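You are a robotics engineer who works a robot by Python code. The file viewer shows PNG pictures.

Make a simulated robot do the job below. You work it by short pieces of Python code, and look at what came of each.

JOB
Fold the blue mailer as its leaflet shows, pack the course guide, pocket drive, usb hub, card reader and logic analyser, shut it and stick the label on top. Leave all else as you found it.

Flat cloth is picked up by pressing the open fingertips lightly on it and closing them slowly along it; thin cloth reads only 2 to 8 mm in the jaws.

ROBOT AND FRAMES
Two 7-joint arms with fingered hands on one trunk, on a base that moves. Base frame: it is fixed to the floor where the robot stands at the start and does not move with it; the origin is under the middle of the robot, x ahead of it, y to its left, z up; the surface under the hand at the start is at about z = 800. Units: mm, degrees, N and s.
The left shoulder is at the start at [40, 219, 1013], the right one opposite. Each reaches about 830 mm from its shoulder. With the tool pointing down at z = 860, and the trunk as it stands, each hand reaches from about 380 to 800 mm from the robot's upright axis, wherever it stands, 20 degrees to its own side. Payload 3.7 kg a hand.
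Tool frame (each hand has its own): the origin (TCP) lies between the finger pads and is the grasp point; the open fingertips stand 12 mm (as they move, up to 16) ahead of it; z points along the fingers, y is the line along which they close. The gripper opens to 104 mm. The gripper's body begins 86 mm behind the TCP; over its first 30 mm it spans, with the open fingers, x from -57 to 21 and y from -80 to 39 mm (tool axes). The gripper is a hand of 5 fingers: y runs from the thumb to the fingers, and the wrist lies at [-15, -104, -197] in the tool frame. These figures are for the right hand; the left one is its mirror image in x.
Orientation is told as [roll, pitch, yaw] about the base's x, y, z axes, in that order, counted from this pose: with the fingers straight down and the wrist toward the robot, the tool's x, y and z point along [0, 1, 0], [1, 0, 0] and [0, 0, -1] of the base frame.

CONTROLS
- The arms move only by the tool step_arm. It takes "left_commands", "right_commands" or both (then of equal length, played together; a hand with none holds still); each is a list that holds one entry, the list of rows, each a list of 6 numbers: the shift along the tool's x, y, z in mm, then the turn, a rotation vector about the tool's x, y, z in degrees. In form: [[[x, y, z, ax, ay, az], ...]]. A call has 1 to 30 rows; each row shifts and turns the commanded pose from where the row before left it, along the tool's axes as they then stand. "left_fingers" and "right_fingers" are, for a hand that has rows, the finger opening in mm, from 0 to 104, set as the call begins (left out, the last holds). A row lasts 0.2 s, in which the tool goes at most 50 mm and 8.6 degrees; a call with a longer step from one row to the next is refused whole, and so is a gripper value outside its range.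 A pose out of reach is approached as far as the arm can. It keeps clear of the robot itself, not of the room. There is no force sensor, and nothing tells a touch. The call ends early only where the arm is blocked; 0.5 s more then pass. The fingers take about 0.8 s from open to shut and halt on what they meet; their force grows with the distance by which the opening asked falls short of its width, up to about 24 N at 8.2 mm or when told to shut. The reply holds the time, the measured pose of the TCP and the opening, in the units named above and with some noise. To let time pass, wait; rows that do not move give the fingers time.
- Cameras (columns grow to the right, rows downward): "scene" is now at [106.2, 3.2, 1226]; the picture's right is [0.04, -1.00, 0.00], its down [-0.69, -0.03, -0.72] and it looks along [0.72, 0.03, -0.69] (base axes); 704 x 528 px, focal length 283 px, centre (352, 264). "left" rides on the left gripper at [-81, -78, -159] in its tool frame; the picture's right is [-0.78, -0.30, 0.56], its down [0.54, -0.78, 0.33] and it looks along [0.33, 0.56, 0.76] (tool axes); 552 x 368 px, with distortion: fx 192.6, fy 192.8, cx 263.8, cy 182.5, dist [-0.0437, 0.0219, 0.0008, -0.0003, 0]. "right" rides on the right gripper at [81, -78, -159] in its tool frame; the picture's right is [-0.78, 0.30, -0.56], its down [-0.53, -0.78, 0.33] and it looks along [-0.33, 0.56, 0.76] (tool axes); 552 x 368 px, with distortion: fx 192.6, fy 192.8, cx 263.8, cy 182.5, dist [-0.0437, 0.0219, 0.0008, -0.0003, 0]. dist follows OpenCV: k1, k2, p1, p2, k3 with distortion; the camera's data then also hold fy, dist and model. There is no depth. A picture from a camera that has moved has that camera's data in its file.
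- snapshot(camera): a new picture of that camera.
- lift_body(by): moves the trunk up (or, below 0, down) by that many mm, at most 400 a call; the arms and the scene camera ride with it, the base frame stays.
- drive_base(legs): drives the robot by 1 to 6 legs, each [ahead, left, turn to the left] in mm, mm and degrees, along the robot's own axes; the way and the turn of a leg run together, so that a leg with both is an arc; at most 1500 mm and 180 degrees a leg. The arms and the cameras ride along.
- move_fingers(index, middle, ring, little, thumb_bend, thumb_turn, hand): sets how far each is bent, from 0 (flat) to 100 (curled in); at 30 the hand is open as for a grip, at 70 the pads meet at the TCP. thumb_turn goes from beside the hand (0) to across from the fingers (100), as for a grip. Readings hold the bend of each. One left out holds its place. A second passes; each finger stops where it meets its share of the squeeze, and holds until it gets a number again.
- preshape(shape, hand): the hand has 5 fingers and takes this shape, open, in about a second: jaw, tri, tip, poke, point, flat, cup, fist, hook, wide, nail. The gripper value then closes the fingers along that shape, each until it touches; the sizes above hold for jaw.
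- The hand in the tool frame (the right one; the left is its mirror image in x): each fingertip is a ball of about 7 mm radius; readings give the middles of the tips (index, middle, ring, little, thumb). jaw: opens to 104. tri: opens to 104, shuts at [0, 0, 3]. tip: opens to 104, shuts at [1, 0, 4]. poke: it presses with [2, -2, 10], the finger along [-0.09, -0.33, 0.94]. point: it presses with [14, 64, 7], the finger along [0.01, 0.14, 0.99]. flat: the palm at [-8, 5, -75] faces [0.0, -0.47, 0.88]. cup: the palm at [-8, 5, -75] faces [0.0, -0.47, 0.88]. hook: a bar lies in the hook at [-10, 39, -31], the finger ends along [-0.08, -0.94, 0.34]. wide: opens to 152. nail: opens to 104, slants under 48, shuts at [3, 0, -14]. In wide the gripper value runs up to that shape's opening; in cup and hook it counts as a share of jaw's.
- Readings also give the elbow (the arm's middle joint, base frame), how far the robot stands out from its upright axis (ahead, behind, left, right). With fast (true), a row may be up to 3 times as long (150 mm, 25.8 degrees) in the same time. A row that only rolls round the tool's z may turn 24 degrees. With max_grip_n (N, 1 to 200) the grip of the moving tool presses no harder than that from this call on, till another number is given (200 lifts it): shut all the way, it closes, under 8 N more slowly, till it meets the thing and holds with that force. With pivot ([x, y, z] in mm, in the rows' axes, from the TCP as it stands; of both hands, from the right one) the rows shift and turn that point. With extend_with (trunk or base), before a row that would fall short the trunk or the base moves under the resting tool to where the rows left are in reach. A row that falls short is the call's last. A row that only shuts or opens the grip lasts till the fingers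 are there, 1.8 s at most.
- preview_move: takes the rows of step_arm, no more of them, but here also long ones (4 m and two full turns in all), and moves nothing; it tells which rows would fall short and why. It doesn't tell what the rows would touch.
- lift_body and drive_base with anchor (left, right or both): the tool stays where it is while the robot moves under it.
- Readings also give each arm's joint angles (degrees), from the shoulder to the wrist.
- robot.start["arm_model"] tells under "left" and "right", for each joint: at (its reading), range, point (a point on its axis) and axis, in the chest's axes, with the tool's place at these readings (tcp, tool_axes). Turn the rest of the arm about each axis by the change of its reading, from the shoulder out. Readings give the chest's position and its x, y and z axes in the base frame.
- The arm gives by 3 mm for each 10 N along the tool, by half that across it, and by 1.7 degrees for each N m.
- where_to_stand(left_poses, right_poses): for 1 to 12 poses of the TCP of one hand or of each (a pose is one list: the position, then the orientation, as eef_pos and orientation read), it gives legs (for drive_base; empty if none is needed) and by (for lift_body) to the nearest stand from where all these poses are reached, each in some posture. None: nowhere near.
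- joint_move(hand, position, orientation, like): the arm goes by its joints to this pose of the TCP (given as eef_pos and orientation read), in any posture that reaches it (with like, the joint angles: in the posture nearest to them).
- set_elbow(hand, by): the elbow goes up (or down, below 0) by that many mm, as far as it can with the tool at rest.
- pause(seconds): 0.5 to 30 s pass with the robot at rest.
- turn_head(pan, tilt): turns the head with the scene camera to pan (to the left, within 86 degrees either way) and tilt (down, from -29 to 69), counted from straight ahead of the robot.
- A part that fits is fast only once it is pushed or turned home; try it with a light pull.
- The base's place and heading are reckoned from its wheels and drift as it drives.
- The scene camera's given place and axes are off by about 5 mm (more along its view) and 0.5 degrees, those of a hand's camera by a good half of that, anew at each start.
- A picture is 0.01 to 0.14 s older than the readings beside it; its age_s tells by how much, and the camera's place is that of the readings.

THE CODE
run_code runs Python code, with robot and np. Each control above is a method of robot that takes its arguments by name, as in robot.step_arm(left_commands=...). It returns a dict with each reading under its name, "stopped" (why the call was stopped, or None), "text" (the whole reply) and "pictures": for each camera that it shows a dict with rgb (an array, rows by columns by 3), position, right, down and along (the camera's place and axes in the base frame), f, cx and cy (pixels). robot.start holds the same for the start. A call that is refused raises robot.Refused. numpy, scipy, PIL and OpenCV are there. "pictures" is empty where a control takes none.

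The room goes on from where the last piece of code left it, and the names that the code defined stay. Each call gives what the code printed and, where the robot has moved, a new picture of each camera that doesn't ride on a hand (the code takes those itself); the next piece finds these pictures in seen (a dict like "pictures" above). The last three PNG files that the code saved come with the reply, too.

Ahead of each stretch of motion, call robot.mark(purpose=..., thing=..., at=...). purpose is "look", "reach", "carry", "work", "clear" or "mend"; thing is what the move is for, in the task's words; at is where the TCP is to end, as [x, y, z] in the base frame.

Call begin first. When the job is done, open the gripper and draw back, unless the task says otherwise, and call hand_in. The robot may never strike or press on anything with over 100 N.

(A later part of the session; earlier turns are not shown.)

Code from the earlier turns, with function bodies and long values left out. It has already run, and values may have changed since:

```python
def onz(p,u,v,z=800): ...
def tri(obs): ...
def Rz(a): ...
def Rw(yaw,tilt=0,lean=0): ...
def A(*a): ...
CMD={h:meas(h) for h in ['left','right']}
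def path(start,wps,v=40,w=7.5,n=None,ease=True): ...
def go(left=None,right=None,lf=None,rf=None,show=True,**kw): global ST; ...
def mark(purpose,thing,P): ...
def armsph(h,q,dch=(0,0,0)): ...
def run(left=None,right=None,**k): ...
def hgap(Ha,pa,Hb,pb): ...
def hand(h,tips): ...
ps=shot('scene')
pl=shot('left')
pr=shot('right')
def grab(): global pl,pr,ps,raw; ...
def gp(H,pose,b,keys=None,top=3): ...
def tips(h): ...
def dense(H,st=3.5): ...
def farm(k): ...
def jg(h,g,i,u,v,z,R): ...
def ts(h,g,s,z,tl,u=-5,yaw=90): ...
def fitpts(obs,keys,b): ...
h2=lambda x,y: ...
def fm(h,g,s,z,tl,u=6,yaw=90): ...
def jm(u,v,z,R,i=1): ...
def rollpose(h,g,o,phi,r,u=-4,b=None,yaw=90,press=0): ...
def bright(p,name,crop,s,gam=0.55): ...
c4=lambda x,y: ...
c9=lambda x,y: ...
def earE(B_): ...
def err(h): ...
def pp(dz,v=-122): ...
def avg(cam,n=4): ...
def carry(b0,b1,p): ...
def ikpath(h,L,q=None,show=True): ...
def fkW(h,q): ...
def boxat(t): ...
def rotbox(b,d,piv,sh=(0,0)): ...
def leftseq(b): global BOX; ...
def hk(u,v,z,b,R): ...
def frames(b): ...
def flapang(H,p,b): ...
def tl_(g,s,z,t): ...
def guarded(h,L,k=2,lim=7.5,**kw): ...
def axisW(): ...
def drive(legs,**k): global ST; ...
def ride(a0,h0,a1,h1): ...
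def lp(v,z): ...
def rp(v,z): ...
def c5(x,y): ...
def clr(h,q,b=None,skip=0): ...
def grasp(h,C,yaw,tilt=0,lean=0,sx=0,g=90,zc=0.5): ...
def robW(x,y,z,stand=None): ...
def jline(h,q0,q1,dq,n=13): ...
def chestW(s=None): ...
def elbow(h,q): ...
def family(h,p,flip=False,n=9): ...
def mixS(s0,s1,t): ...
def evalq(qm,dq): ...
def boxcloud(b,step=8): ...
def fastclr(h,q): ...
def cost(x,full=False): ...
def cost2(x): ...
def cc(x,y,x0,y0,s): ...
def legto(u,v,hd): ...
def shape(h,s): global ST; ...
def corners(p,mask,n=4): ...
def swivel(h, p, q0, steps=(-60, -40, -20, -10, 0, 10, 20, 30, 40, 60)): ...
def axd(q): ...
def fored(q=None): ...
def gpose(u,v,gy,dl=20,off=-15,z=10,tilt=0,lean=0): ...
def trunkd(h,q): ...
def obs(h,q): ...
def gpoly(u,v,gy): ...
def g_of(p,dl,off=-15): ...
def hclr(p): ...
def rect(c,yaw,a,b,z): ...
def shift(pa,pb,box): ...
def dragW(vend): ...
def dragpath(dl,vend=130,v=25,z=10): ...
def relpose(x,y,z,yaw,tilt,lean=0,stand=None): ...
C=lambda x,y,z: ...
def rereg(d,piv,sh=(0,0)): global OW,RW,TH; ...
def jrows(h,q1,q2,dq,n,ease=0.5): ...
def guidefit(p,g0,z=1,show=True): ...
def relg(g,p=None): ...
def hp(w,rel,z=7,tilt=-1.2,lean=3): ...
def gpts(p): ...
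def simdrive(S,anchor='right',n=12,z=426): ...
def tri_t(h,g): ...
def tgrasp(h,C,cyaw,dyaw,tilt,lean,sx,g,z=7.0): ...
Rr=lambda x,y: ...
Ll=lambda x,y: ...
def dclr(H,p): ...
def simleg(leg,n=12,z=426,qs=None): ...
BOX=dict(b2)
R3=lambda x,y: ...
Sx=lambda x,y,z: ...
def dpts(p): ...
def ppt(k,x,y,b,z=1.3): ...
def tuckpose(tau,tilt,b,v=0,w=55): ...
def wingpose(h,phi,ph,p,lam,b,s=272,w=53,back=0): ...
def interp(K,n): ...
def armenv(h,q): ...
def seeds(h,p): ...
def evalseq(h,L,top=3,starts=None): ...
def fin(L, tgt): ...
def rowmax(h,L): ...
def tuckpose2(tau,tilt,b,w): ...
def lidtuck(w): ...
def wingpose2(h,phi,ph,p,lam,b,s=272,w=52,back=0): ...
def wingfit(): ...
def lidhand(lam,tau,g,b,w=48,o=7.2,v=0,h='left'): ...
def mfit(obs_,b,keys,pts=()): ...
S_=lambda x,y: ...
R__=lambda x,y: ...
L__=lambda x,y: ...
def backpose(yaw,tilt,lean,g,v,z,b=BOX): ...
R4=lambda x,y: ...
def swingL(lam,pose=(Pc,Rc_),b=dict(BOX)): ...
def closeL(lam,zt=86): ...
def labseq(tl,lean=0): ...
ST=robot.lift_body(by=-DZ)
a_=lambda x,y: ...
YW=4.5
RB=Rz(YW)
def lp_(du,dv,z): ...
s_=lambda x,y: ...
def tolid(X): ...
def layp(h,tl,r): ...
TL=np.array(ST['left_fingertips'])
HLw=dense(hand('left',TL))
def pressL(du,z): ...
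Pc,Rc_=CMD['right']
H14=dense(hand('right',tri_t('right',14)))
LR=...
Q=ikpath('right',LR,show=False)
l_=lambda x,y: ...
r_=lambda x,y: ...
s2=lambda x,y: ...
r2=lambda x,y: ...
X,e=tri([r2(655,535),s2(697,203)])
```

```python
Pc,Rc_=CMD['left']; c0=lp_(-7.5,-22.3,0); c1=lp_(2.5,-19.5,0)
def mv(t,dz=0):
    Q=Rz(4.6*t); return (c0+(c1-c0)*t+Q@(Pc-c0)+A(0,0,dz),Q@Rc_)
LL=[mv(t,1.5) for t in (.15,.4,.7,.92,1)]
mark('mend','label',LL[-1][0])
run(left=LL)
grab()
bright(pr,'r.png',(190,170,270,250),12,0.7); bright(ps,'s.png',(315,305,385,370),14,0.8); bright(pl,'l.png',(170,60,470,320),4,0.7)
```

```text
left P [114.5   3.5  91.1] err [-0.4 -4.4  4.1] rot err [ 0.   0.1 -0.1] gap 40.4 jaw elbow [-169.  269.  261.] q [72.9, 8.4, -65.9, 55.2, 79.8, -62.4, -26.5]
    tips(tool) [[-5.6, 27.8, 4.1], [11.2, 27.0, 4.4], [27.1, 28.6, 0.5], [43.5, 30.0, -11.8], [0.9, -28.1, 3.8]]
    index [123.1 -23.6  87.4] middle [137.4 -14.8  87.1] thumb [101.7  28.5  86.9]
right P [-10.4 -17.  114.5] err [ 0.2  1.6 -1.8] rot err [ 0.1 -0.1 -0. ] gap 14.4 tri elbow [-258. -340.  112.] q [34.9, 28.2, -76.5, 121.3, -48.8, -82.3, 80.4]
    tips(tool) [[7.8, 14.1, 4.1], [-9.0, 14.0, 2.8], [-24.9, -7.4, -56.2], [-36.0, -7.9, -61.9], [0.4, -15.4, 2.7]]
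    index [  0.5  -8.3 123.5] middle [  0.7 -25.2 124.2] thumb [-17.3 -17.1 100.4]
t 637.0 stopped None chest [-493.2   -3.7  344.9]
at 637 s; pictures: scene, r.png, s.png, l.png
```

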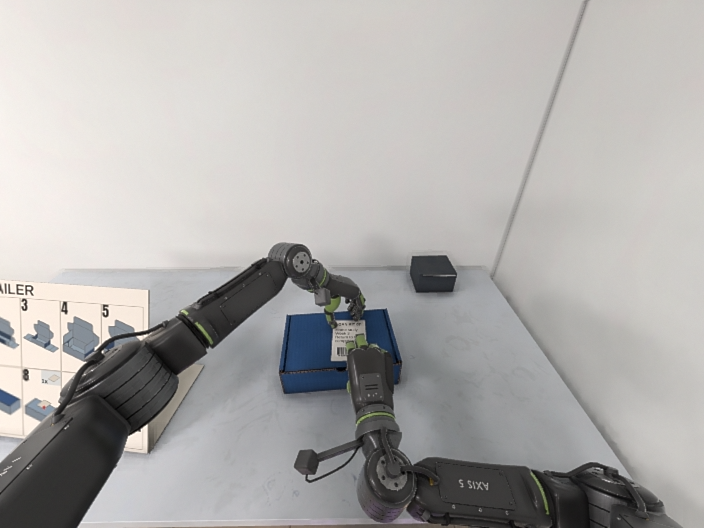

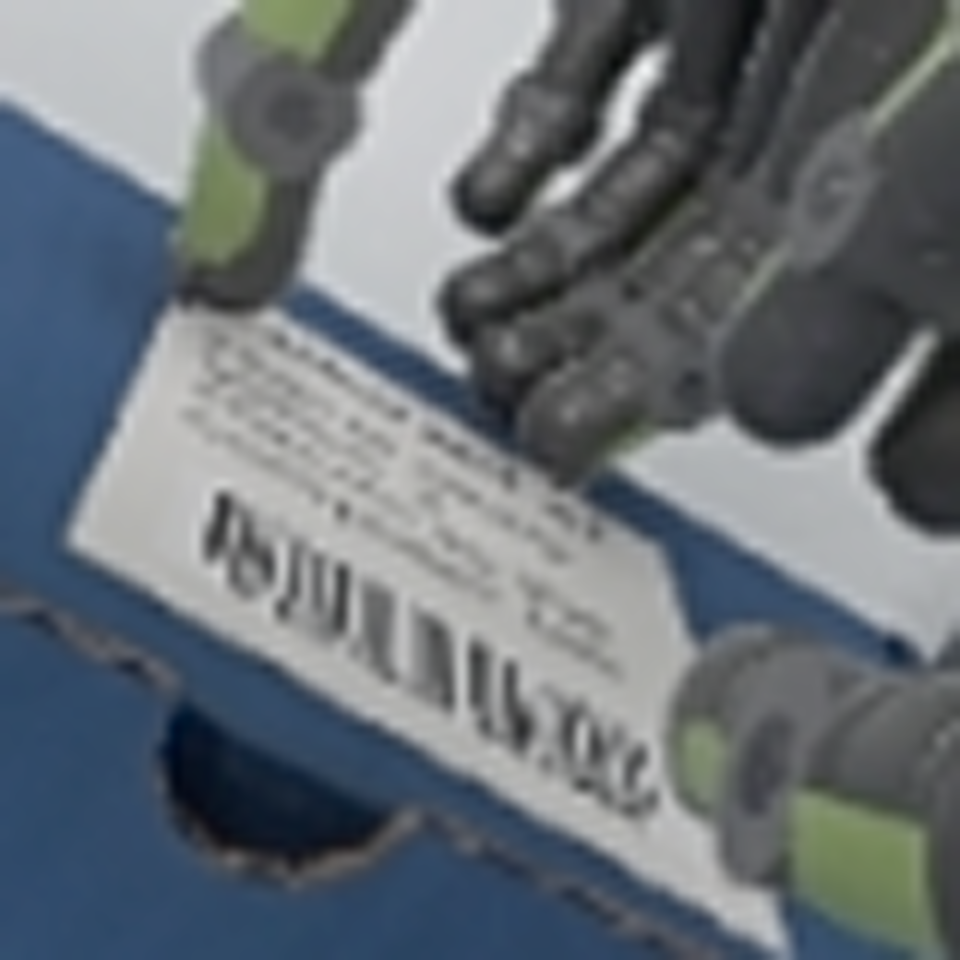

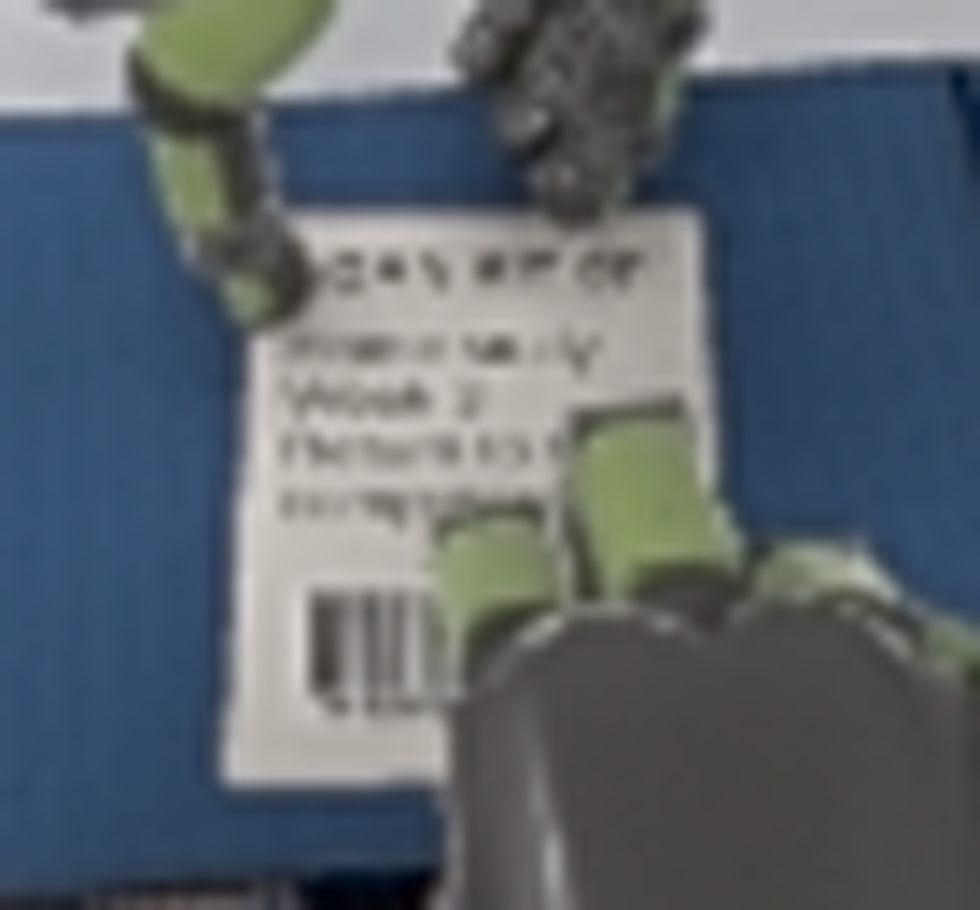

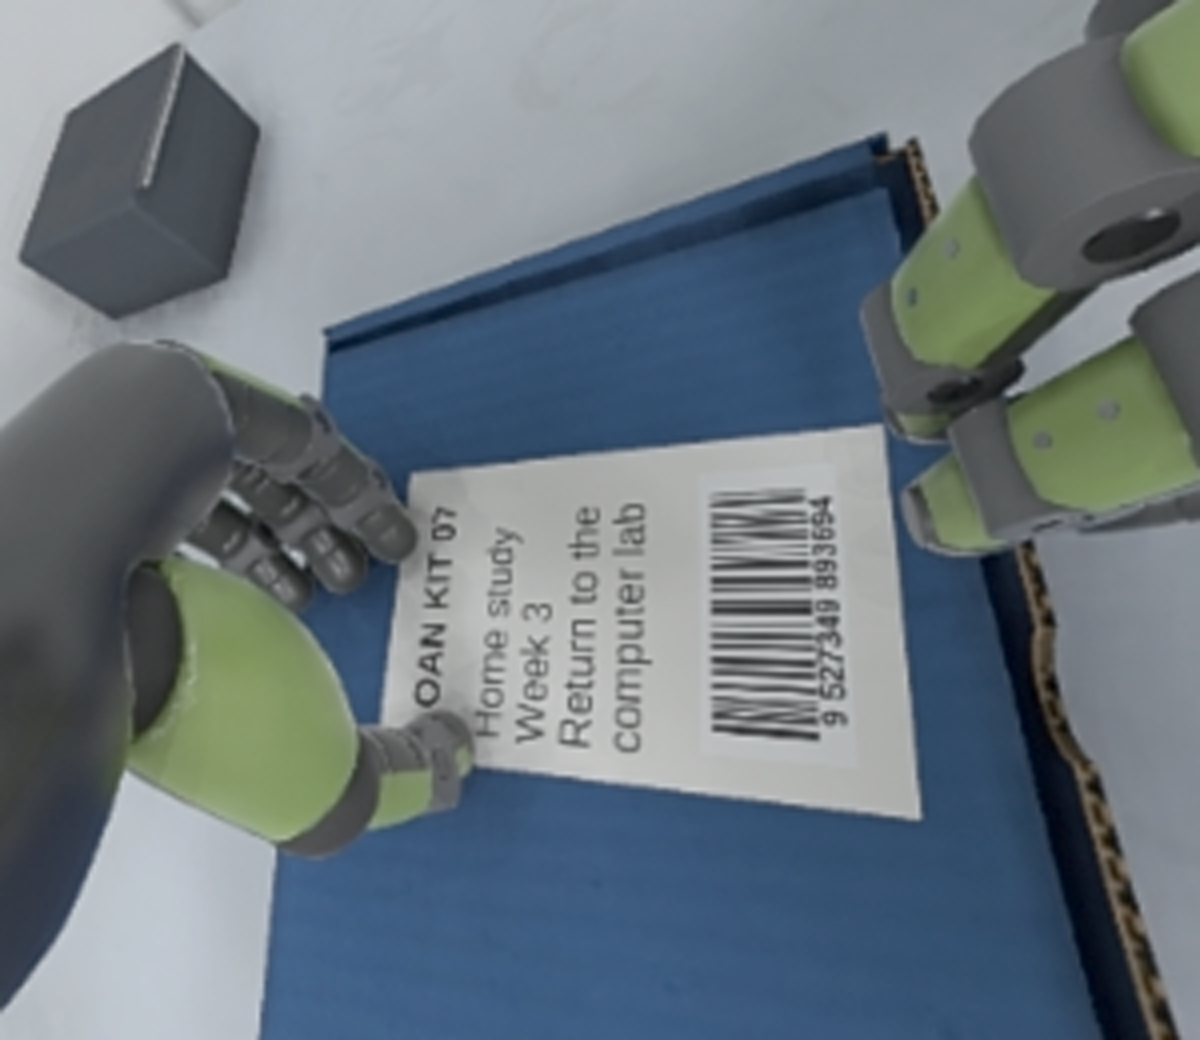

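```python
RS=Rw(YW-68,1.0,4.5)
Pc,Rc_=CMD['left']; print(np.round(tolid(Pc),1))
LL=path(CMD['left'],[(lp_(33,-19.5,86),RS,5),(lp_(-5,-20,85),RS,13),(lp_(-48,-18,83.5),RS,13)])
LR=path(CMD['right'],[(A(-30,-75,140),Rw(2,54),24),(A(-30,-118,162),Rw(0,48),24)])
n=len(LL); LR=LR+[LR[-1]]*(n-len(LR))
H14=dense(hand('right',np.array(ST['right_fingertips'])))
QL=ikpath('left',LL,show=False); QR=ikpath('right',LR,show=False)
for a,b_,qa,qb in zip(LL,LR,QL,QR):
    ca,ra=armsph('left',qa); cb,rb=armsph('right',qb)
    print(np.round(tolid(a[0])),np.round(b_[0]),hgap(HLw,a,H14,b_),round((np.linalg.norm(ca[:,None]-cb[None],axis=2)-ra[:,None]-rb).min()),round(armenv('right',qb)),np.round(qb)[3],[np.round(tolid(a[0]+a[1]@TL[i])).tolist() for i in (0,4)])
```

```text
[ 38.6 -13.3  87. ]
[ 38. -16.  87.] [-16. -28. 120.] (66, 'cam', 'index1') 49 61 124.0 [[44.0, -43.0, 83.0], [27.0, 10.0, 83.0]]
[ 34. -19.  86.] [-25. -48. 128.] (68, 'cam', 'index1') 53 66 128.0 [[40.0, -47.0, 82.0], [23.0, 7.0, 83.0]]
[ 26. -20.  86.] [-30. -68. 137.] (76, 'cam', 'index1') 64 73 131.0 [[32.0, -48.0, 82.0], [16.0, 6.0, 83.0]]
[ 12. -20.  85.] [-30. -88. 146.] (87, 'cam', 'index1') 78 84 135.0 [[18.0, -48.0, 81.0], [2.0, 6.0, 82.0]]
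[ -3. -20.  85.] [ -30. -108.  157.] (94, 'palm', 'index3') 81 69 138.0 [[3.0, -48.0, 81.0], [-13.0, 6.0, 82.0]]
[-16. -20.  85.] [ -30. -118.  162.] (91, 'palm', 'index3') 82 61 140.0 [[-10.0, -47.0, 81.0], [-26.0, 7.0, 81.0]]
[-29. -19.  84.] [ -30. -118.  162.] (83, 'palm', 'index3') 76 61 140.0 [[-23.0, -47.0, 80.0], [-39.0, 7.0, 81.0]]
[-42. -18.  84.] [ -30. -118.  162.] (75, 'palm', 'index3') 72 61 140.0 [[-36.0, -46.0, 80.0], [-52.0, 8.0, 81.0]]
[-48. -18.  84.] [ -30. -118.  162.] (72, 'palm', 'index3') 70 61 140.0 [[-42.0, -46.0, 79.0], [-58.0, 9.0, 80.0]]
at 637 s; pictures: none, as the robot has not moved
```

```python
LR=path(CMD['right'],[(A(-26,-72,140),Rw(2,54),24),(A(-22,-115,162),Rw(0,47),24)])
mark('work','label',LL[-1][0])
run(left=LL+[LL[-1]],right=LR)
print([np.round(tolid(t),1) for t in tips('left')])
grab()
bright(pr,'r.png',(60,130,340,340),4,0.7); bright(pl,'l.png',(130,60,430,320),4,0.7); bright(ps,'s.png',(270,280,420,400),7,0.7)
```

```text
left P [31.8 -5.7 89.3] err [ 2.9 -2.1  5.8] rot err [-0.1 -0.4 -0. ] gap 40.4 jaw elbow [-188.  327.  247.] q [69.1, 19.6, -71.2, 86.5, 69.2, -61.0, -7.4]
    tips(tool) [[-5.6, 27.8, 4.1], [11.2, 27.0, 4.4], [27.1, 28.6, 0.5], [43.5, 30.0, -11.8], [-1.7, -27.5, 2.6]]
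    index [ 39.5 -33.1  85.4] middle [ 54.1 -24.9  86.5] thumb [18.3 18.2 85.9]
right P [ -21.6 -115.1  159.4] err [ 0.4 -0.1 -2.6] rot err [-0.1 -0.2 -0.1] gap 14.4 tri elbow [-275. -414.  156.] q [36.1, 43.8, -66.5, 138.9, -31.2, -87.5, 74.7]
    tips(tool) [[7.8, 14.1, 4.1], [-9.0, 14.0, 2.8], [-24.9, -7.4, -56.2], [-36.0, -7.9, -61.9], [0.4, -15.4, 2.7]]
    index [  -9.  -107.3  166.9] middle [ -10.  -124.1  167.8] thumb [ -30.1 -114.7  146.3]
t 639.4 stopped None chest [-491.7   -4.3  346.4]
[array([-39.7, -48.2,  85.4]), array([-24.5, -41.2,  86.5]), array([ -9.5, -36.7,  91.7]), array([  5.1, -32.1, 105.4]), array([-56.8,   4.6,  85.9])]
at 639 s; pictures: scene, r.png, l.png, s.png
```

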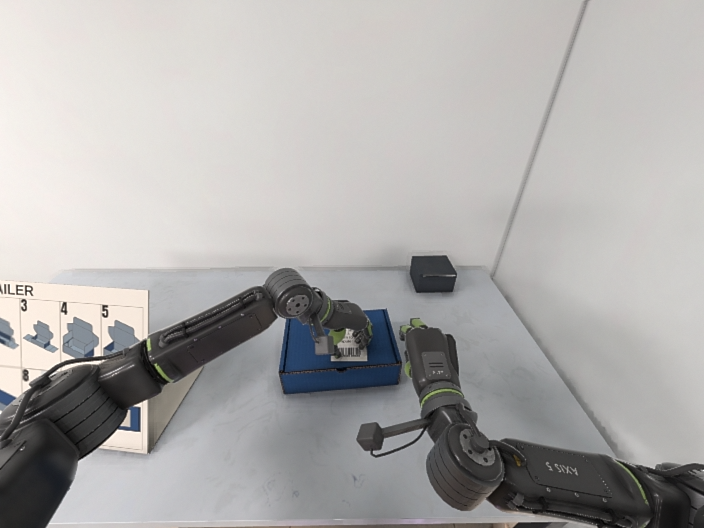

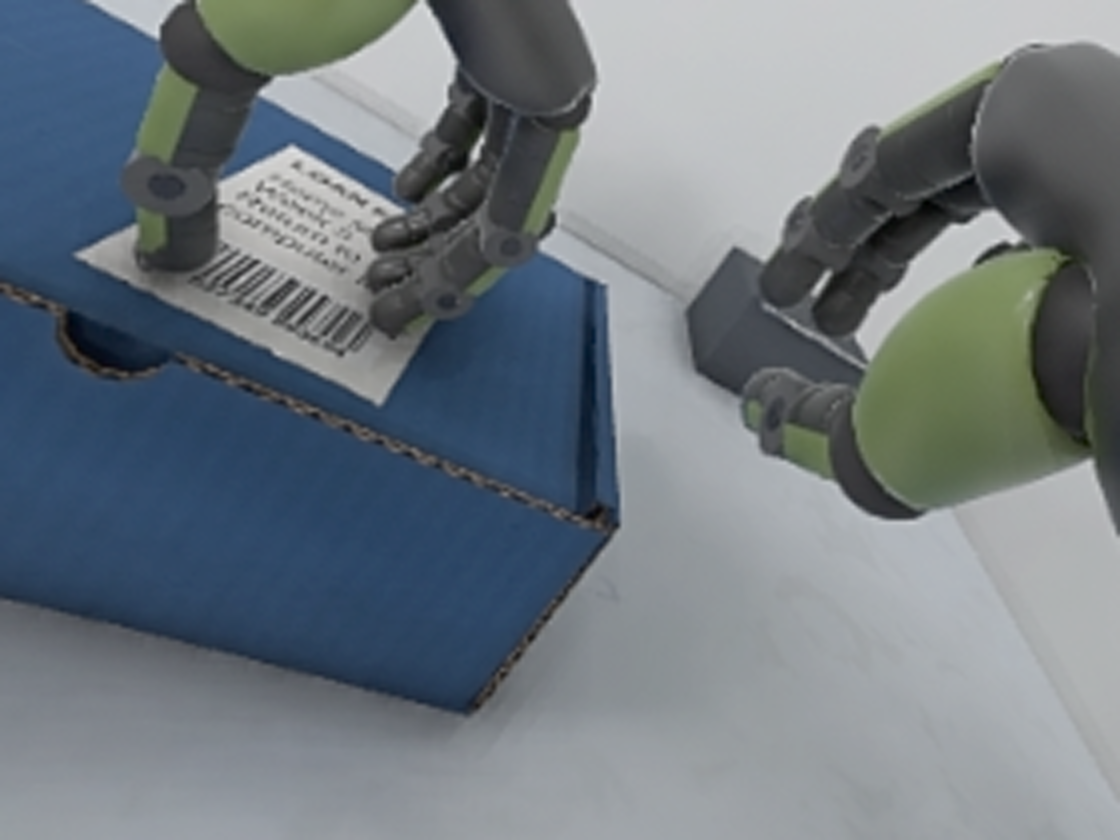

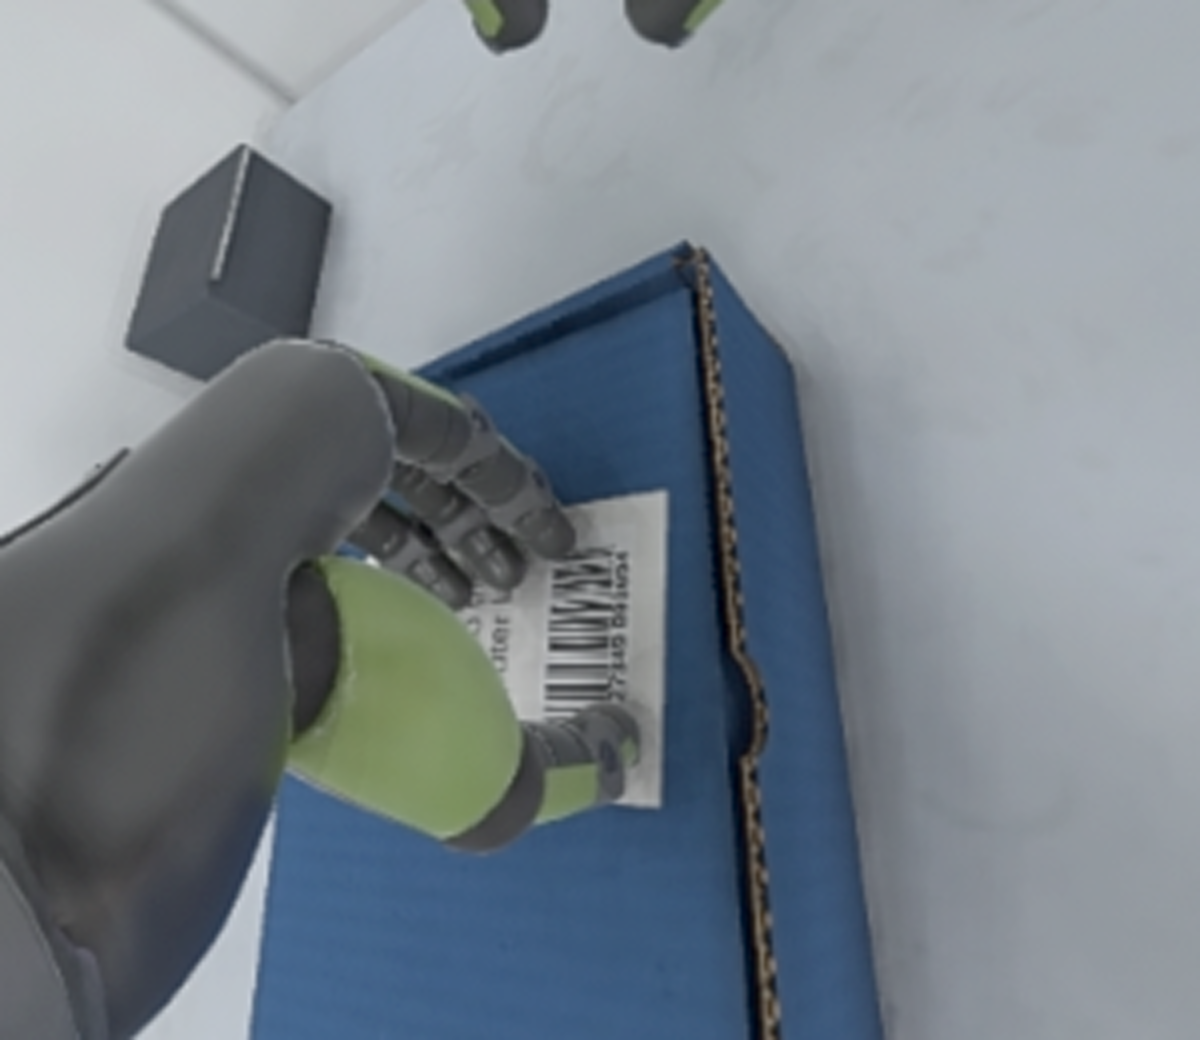

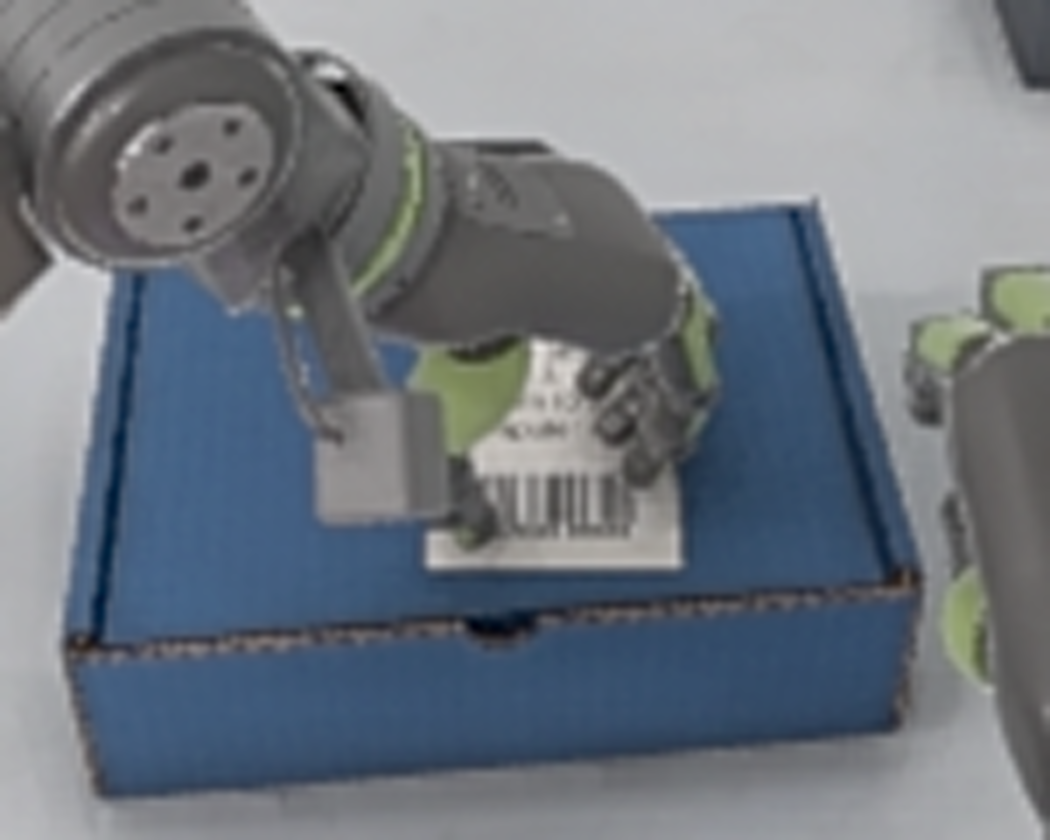

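```python
RS2=Rw(YW-68,1.0,1.0)
mark('work','label',lp_(33,-22,81.5))
go(left=[(lp_(-49,-18,92),RS2),(lp_(-50,-18,92),RS2)],lf=10,max_grip_n=200,show=False)
LL=path(CMD['left'],[(lp_(-51,-18,80),RS2,6),(lp_(-46,-18,79.5),RS2,5),(lp_(-5,-21,80.5),RS2,13),(lp_(35,-24,82),RS2,13)])
go(left=LL+[LL[-1]])
print([np.round(tolid(t),1) for t in tips('left')])
grab()
bright(pr,'r.png',(60,130,340,340),4,0.7); bright(pl,'l.png',(130,60,430,320),4,0.7); bright(ps,'s.png',(270,280,420,400),7,0.7)
```

```text
left P [111.1  -5.7  92.4] err [-1.  -2.6 10.4] rot err [-0.3 -0.3 -0.2] gap 8.3 jaw elbow [-166.  263.  265.] q [73.6, 7.8, -67.9, 55.2, 81.8, -61.2, -28.6]
    tips(tool) [[-6.5, 12.8, 4.6], [10.5, 13.2, 4.2], [27.1, 13.2, 0.3], [43.0, 15.2, -12.3], [0.2, -13.2, 2.6]]
    index [111.1 -20.1  88. ] middle [126.5 -13.   88.7] thumb [105.5   6.2  89.5]
right P [ -21.9 -115.   160.1] err [ 0.1  0.  -1.9] rot err [-0.1 -0.2  0.1] gap 14.4 tri elbow [-277. -413.  154.] q [36.3, 43.8, -66.3, 138.9, -30.9, -87.6, 74.5]
    tips(tool) [[7.8, 14.1, 4.1], [-9.0, 14.0, 2.8], [-24.9, -7.4, -56.2], [-36.0, -7.9, -61.9], [0.4, -15.4, 2.7]]
    index [  -9.3 -107.1  167.7] middle [ -10.3 -123.9  168.5] thumb [ -30.3 -114.6  147. ]
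t 643.2 stopped None chest [-494.    -2.9  345.1]
[array([ 32.7, -40.9,  88. ]), array([ 48.6, -35. ,  88.7]), array([ 63.9, -28.8,  92.9]), array([ 79.1, -24.4, 105.9]), array([ 29.1, -14.2,  89.5])]
at 643 s; pictures: scene, r.png, l.png, s.png
```

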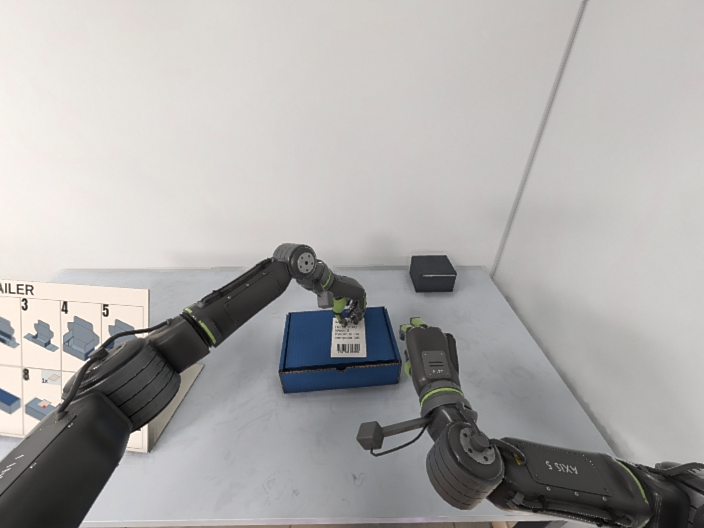

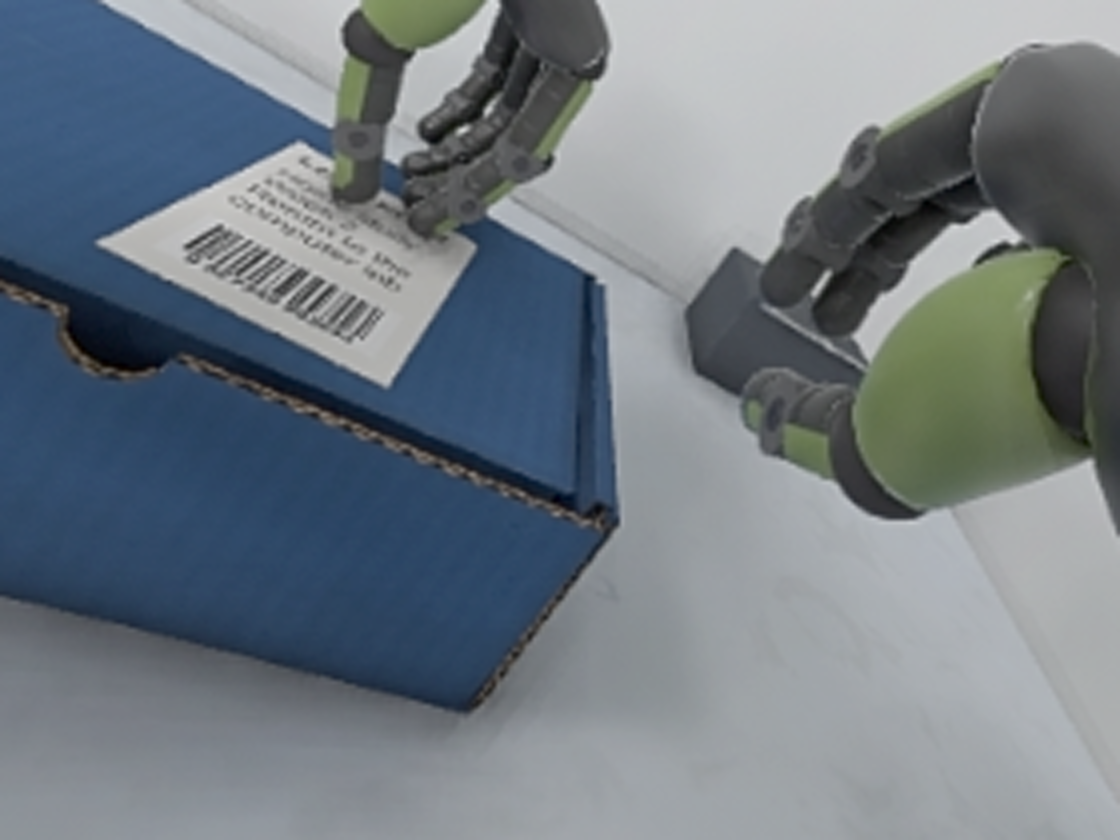

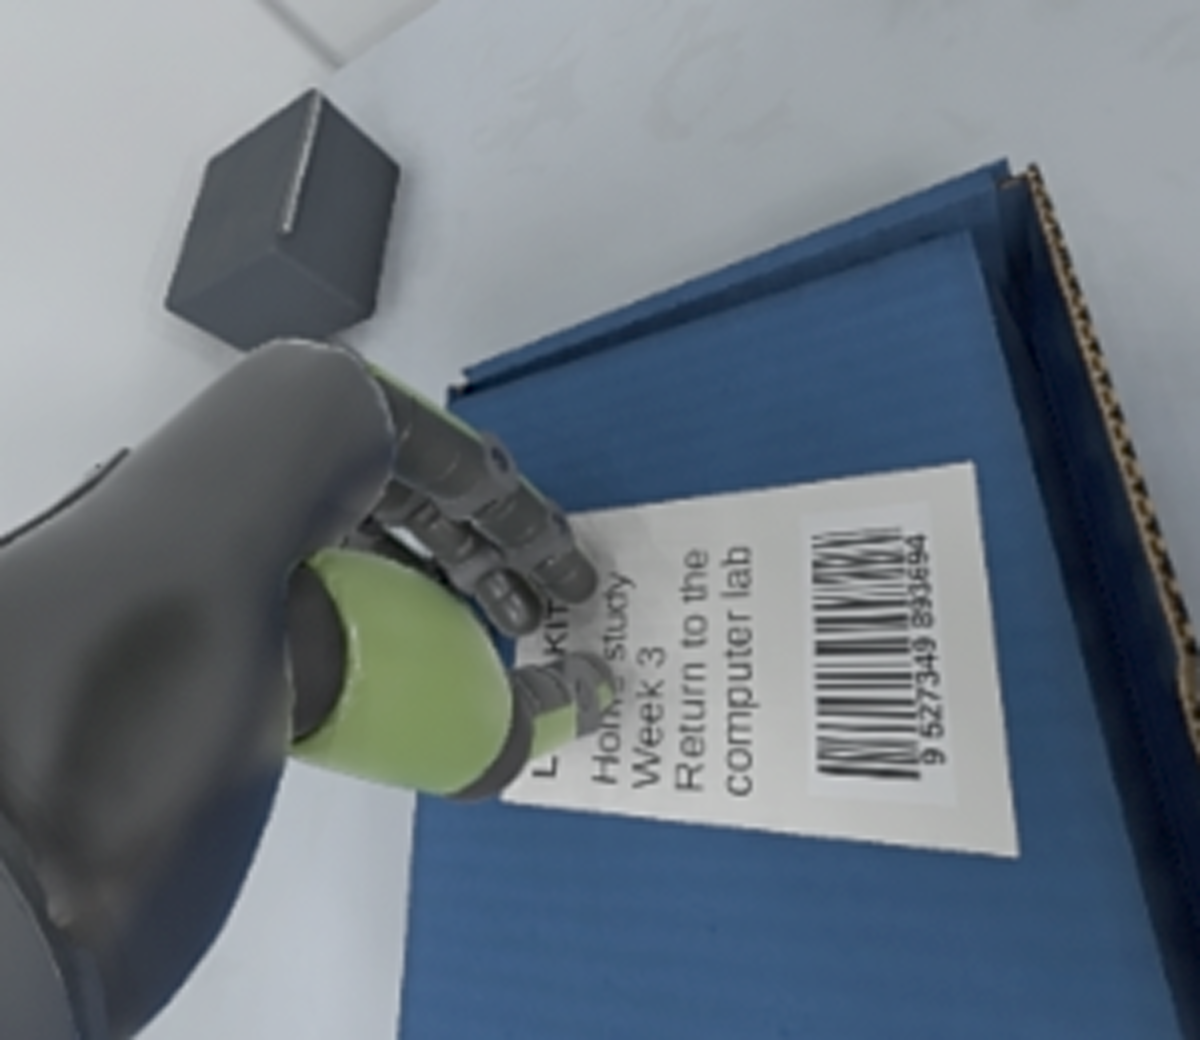

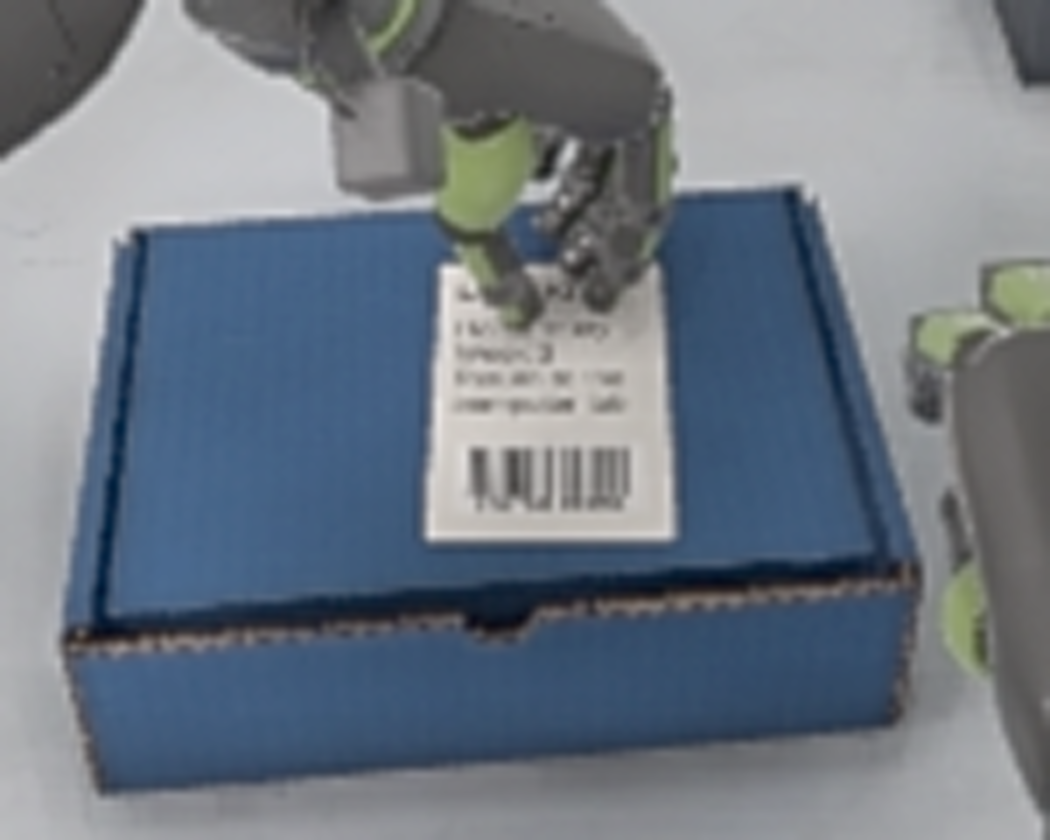

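```python
LL=path(CMD['left'],[(lp_(30,-24,83),RS2,4),(lp_(21,-24,84),RS2,4)])
mark('mend','mailer lid',LL[-1][0])
go(left=LL)
grab()
bright(pr,'r.png',(60,130,340,340),4,0.7); bright(pl,'l.png',(130,60,460,320),3.5,0.7); bright(ps,'s.png',(270,280,420,400),7,0.7)
```

```text
left P [102.   -6.3  90.6] err [ 3.8 -2.1  6.6] rot err [-0.2 -0.8  0. ] gap 11.5 jaw elbow [-168.  282.  259.] q [72.7, 10.4, -68.4, 61.3, 79.9, -60.9, -24.8]
    tips(tool) [[-5.9, 11.6, 4.5], [9.8, 11.9, 4.1], [27.1, 13.2, 0.3], [43.0, 15.2, -12.3], [4.3, -12.3, 2.7]]
    index [102.  -19.4  86.2] middle [116.2 -12.6  87.1] thumb [100.4   6.6  87.7]
right P [ -21.3 -114.8  160.8] err [ 0.7  0.2 -1.2] rot err [-0.1 -0.1  0.2] gap 14.4 tri elbow [-277. -413.  154.] q [36.2, 43.8, -66.4, 139.1, -31.0, -87.7, 74.5]
    tips(tool) [[7.8, 14.1, 4.1], [-9.0, 14.0, 2.8], [-24.9, -7.4, -56.2], [-36.0, -7.9, -61.9], [0.4, -15.4, 2.7]]
    index [  -8.8 -107.   168.3] middle [  -9.7 -123.8  169.2] thumb [ -29.8 -114.5  147.7]
t 644.7 stopped None chest [-492.3   -2.8  344. ]
at 645 s; pictures: scene, r.png, l.png, s.png
```

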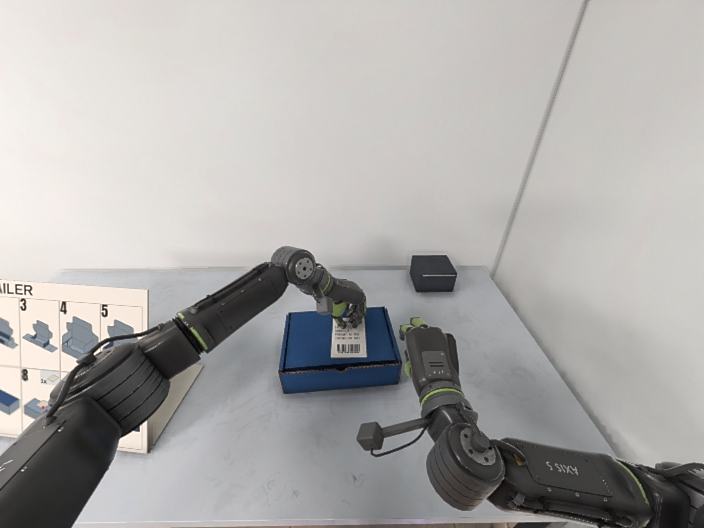

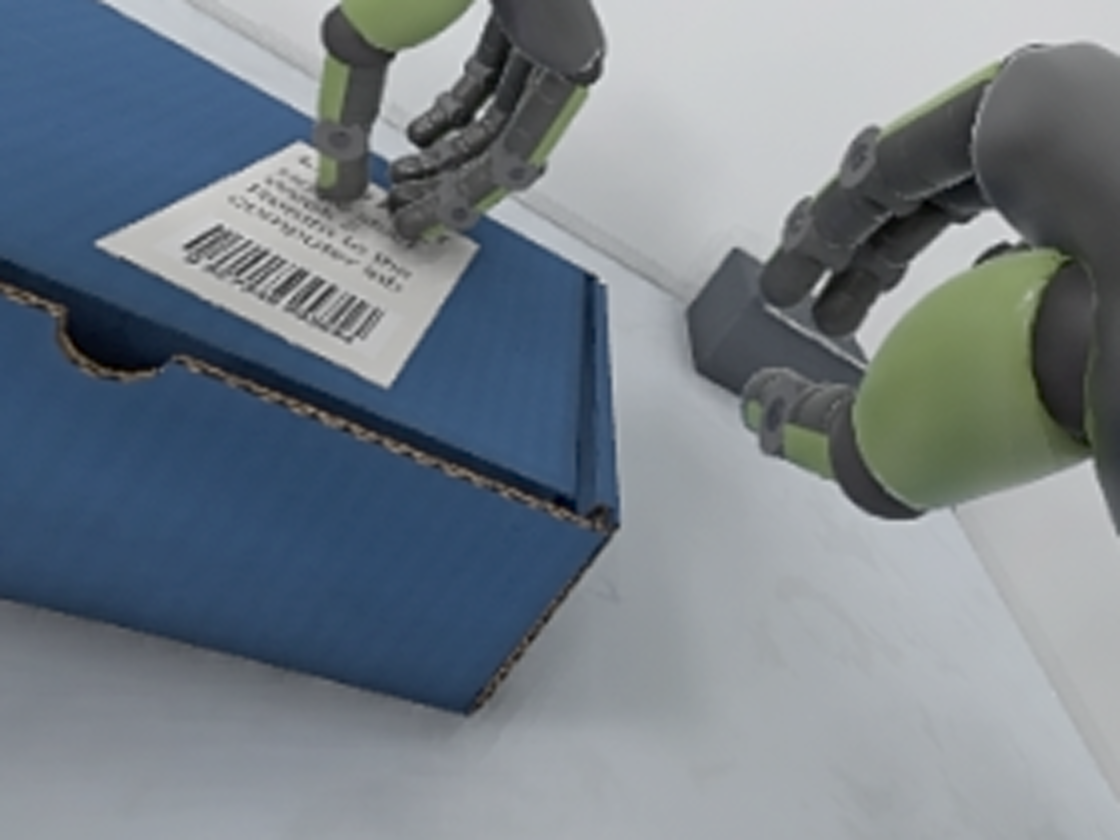

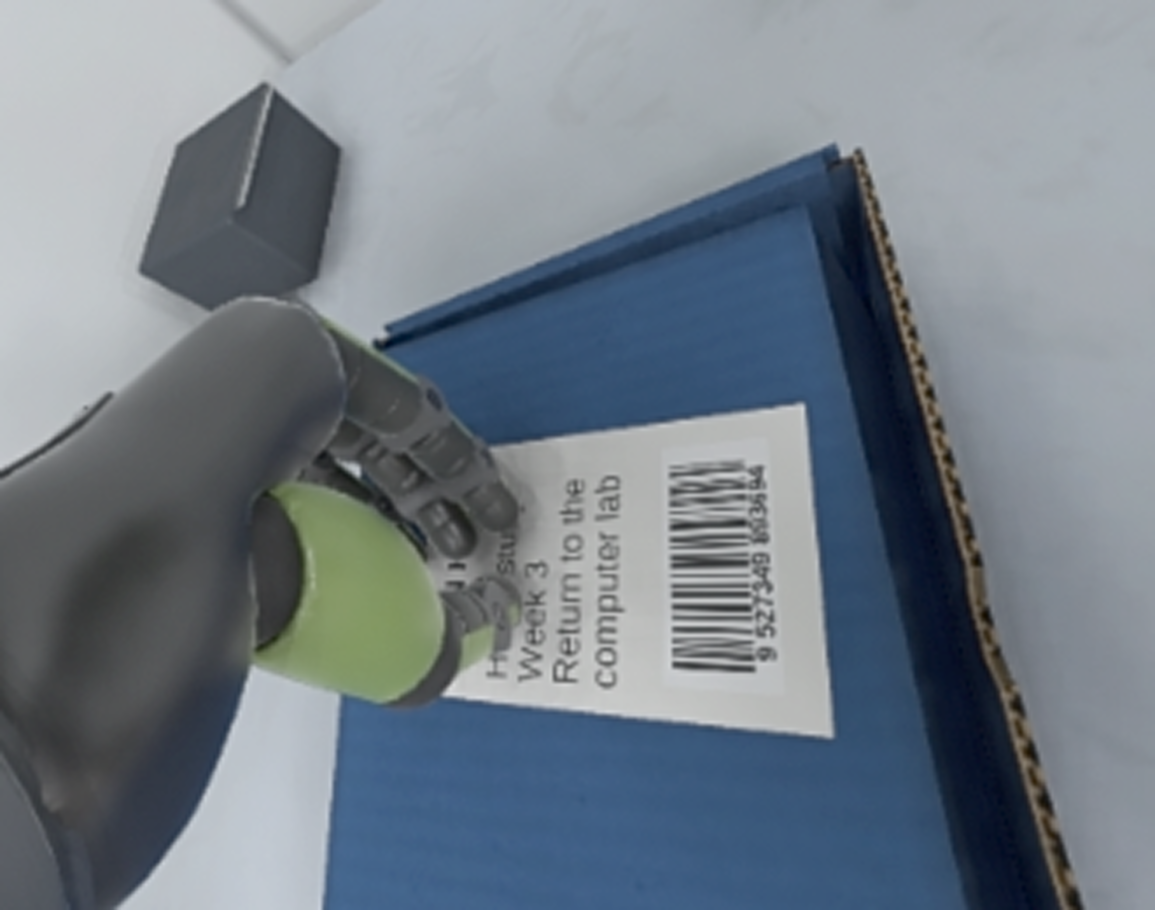

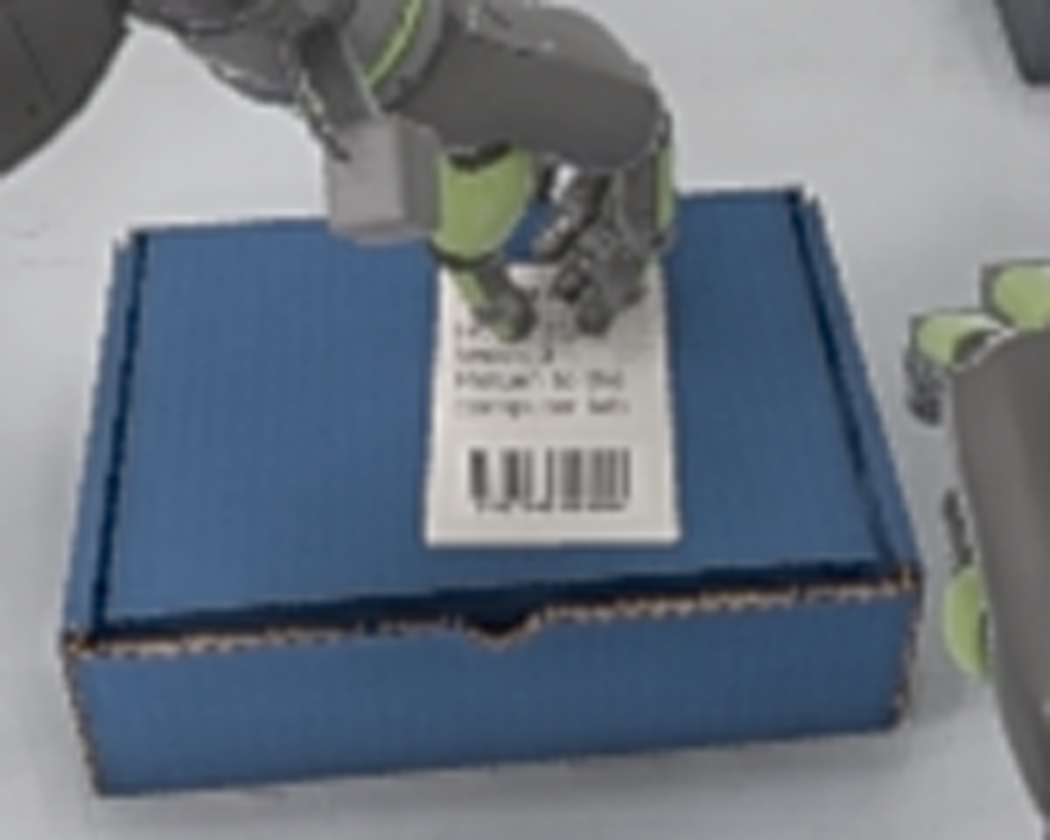

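```python
LL=path(CMD['left'],[(lp_(22,-24,97),RS2,8),(lp_(30,-5,128),RS2,16)])
mark('clear','label',LL[-1][0])
go(left=LL,lf=30)
grab()
bright(pr,'r.png',(60,130,340,340),4,0.7); bright(pl,'l.png',(130,60,460,320),3.5,0.6); bright(ps,'s.png',(270,280,420,400),7,0.7)
```

```text
left P [104.8  12.6 127. ] err [-0.9 -2.8 -1. ] rot err [-0.  -0.4 -0.1] gap 31.5 jaw elbow [-167.  288.  276.] q [75.8, 12.1, -66.2, 61.8, 82.0, -65.4, -25.5]
    tips(tool) [[-5.4, 21.8, 3.7], [11.5, 22.3, 4.2], [26.9, 21.5, 0.7], [42.9, 23.3, -12.3], [0.0, -24.0, 2.8]]
    index [109.7  -9.4 123.6] middle [125.1  -2.3 123.5] thumb [ 94.2  34.1 123.7]
right P [ -21.2 -114.7  160.7] err [ 0.8  0.3 -1.3] rot err [-0.1 -0.1  0.1] gap 14.4 tri elbow [-277. -413.  154.] q [36.2, 43.8, -66.4, 139.2, -31.0, -87.8, 74.4]
    tips(tool) [[7.8, 14.1, 4.1], [-9.0, 14.0, 2.8], [-24.9, -7.4, -56.2], [-36.0, -7.9, -61.9], [0.4, -15.4, 2.7]]
    index [  -8.6 -106.9  168.2] middle [  -9.6 -123.7  169.1] thumb [ -29.7 -114.4  147.6]
t 646.2 stopped None chest [-491.5   -3.3  344.1]
at 646 s; pictures: scene, r.png, l.png, s.png
```

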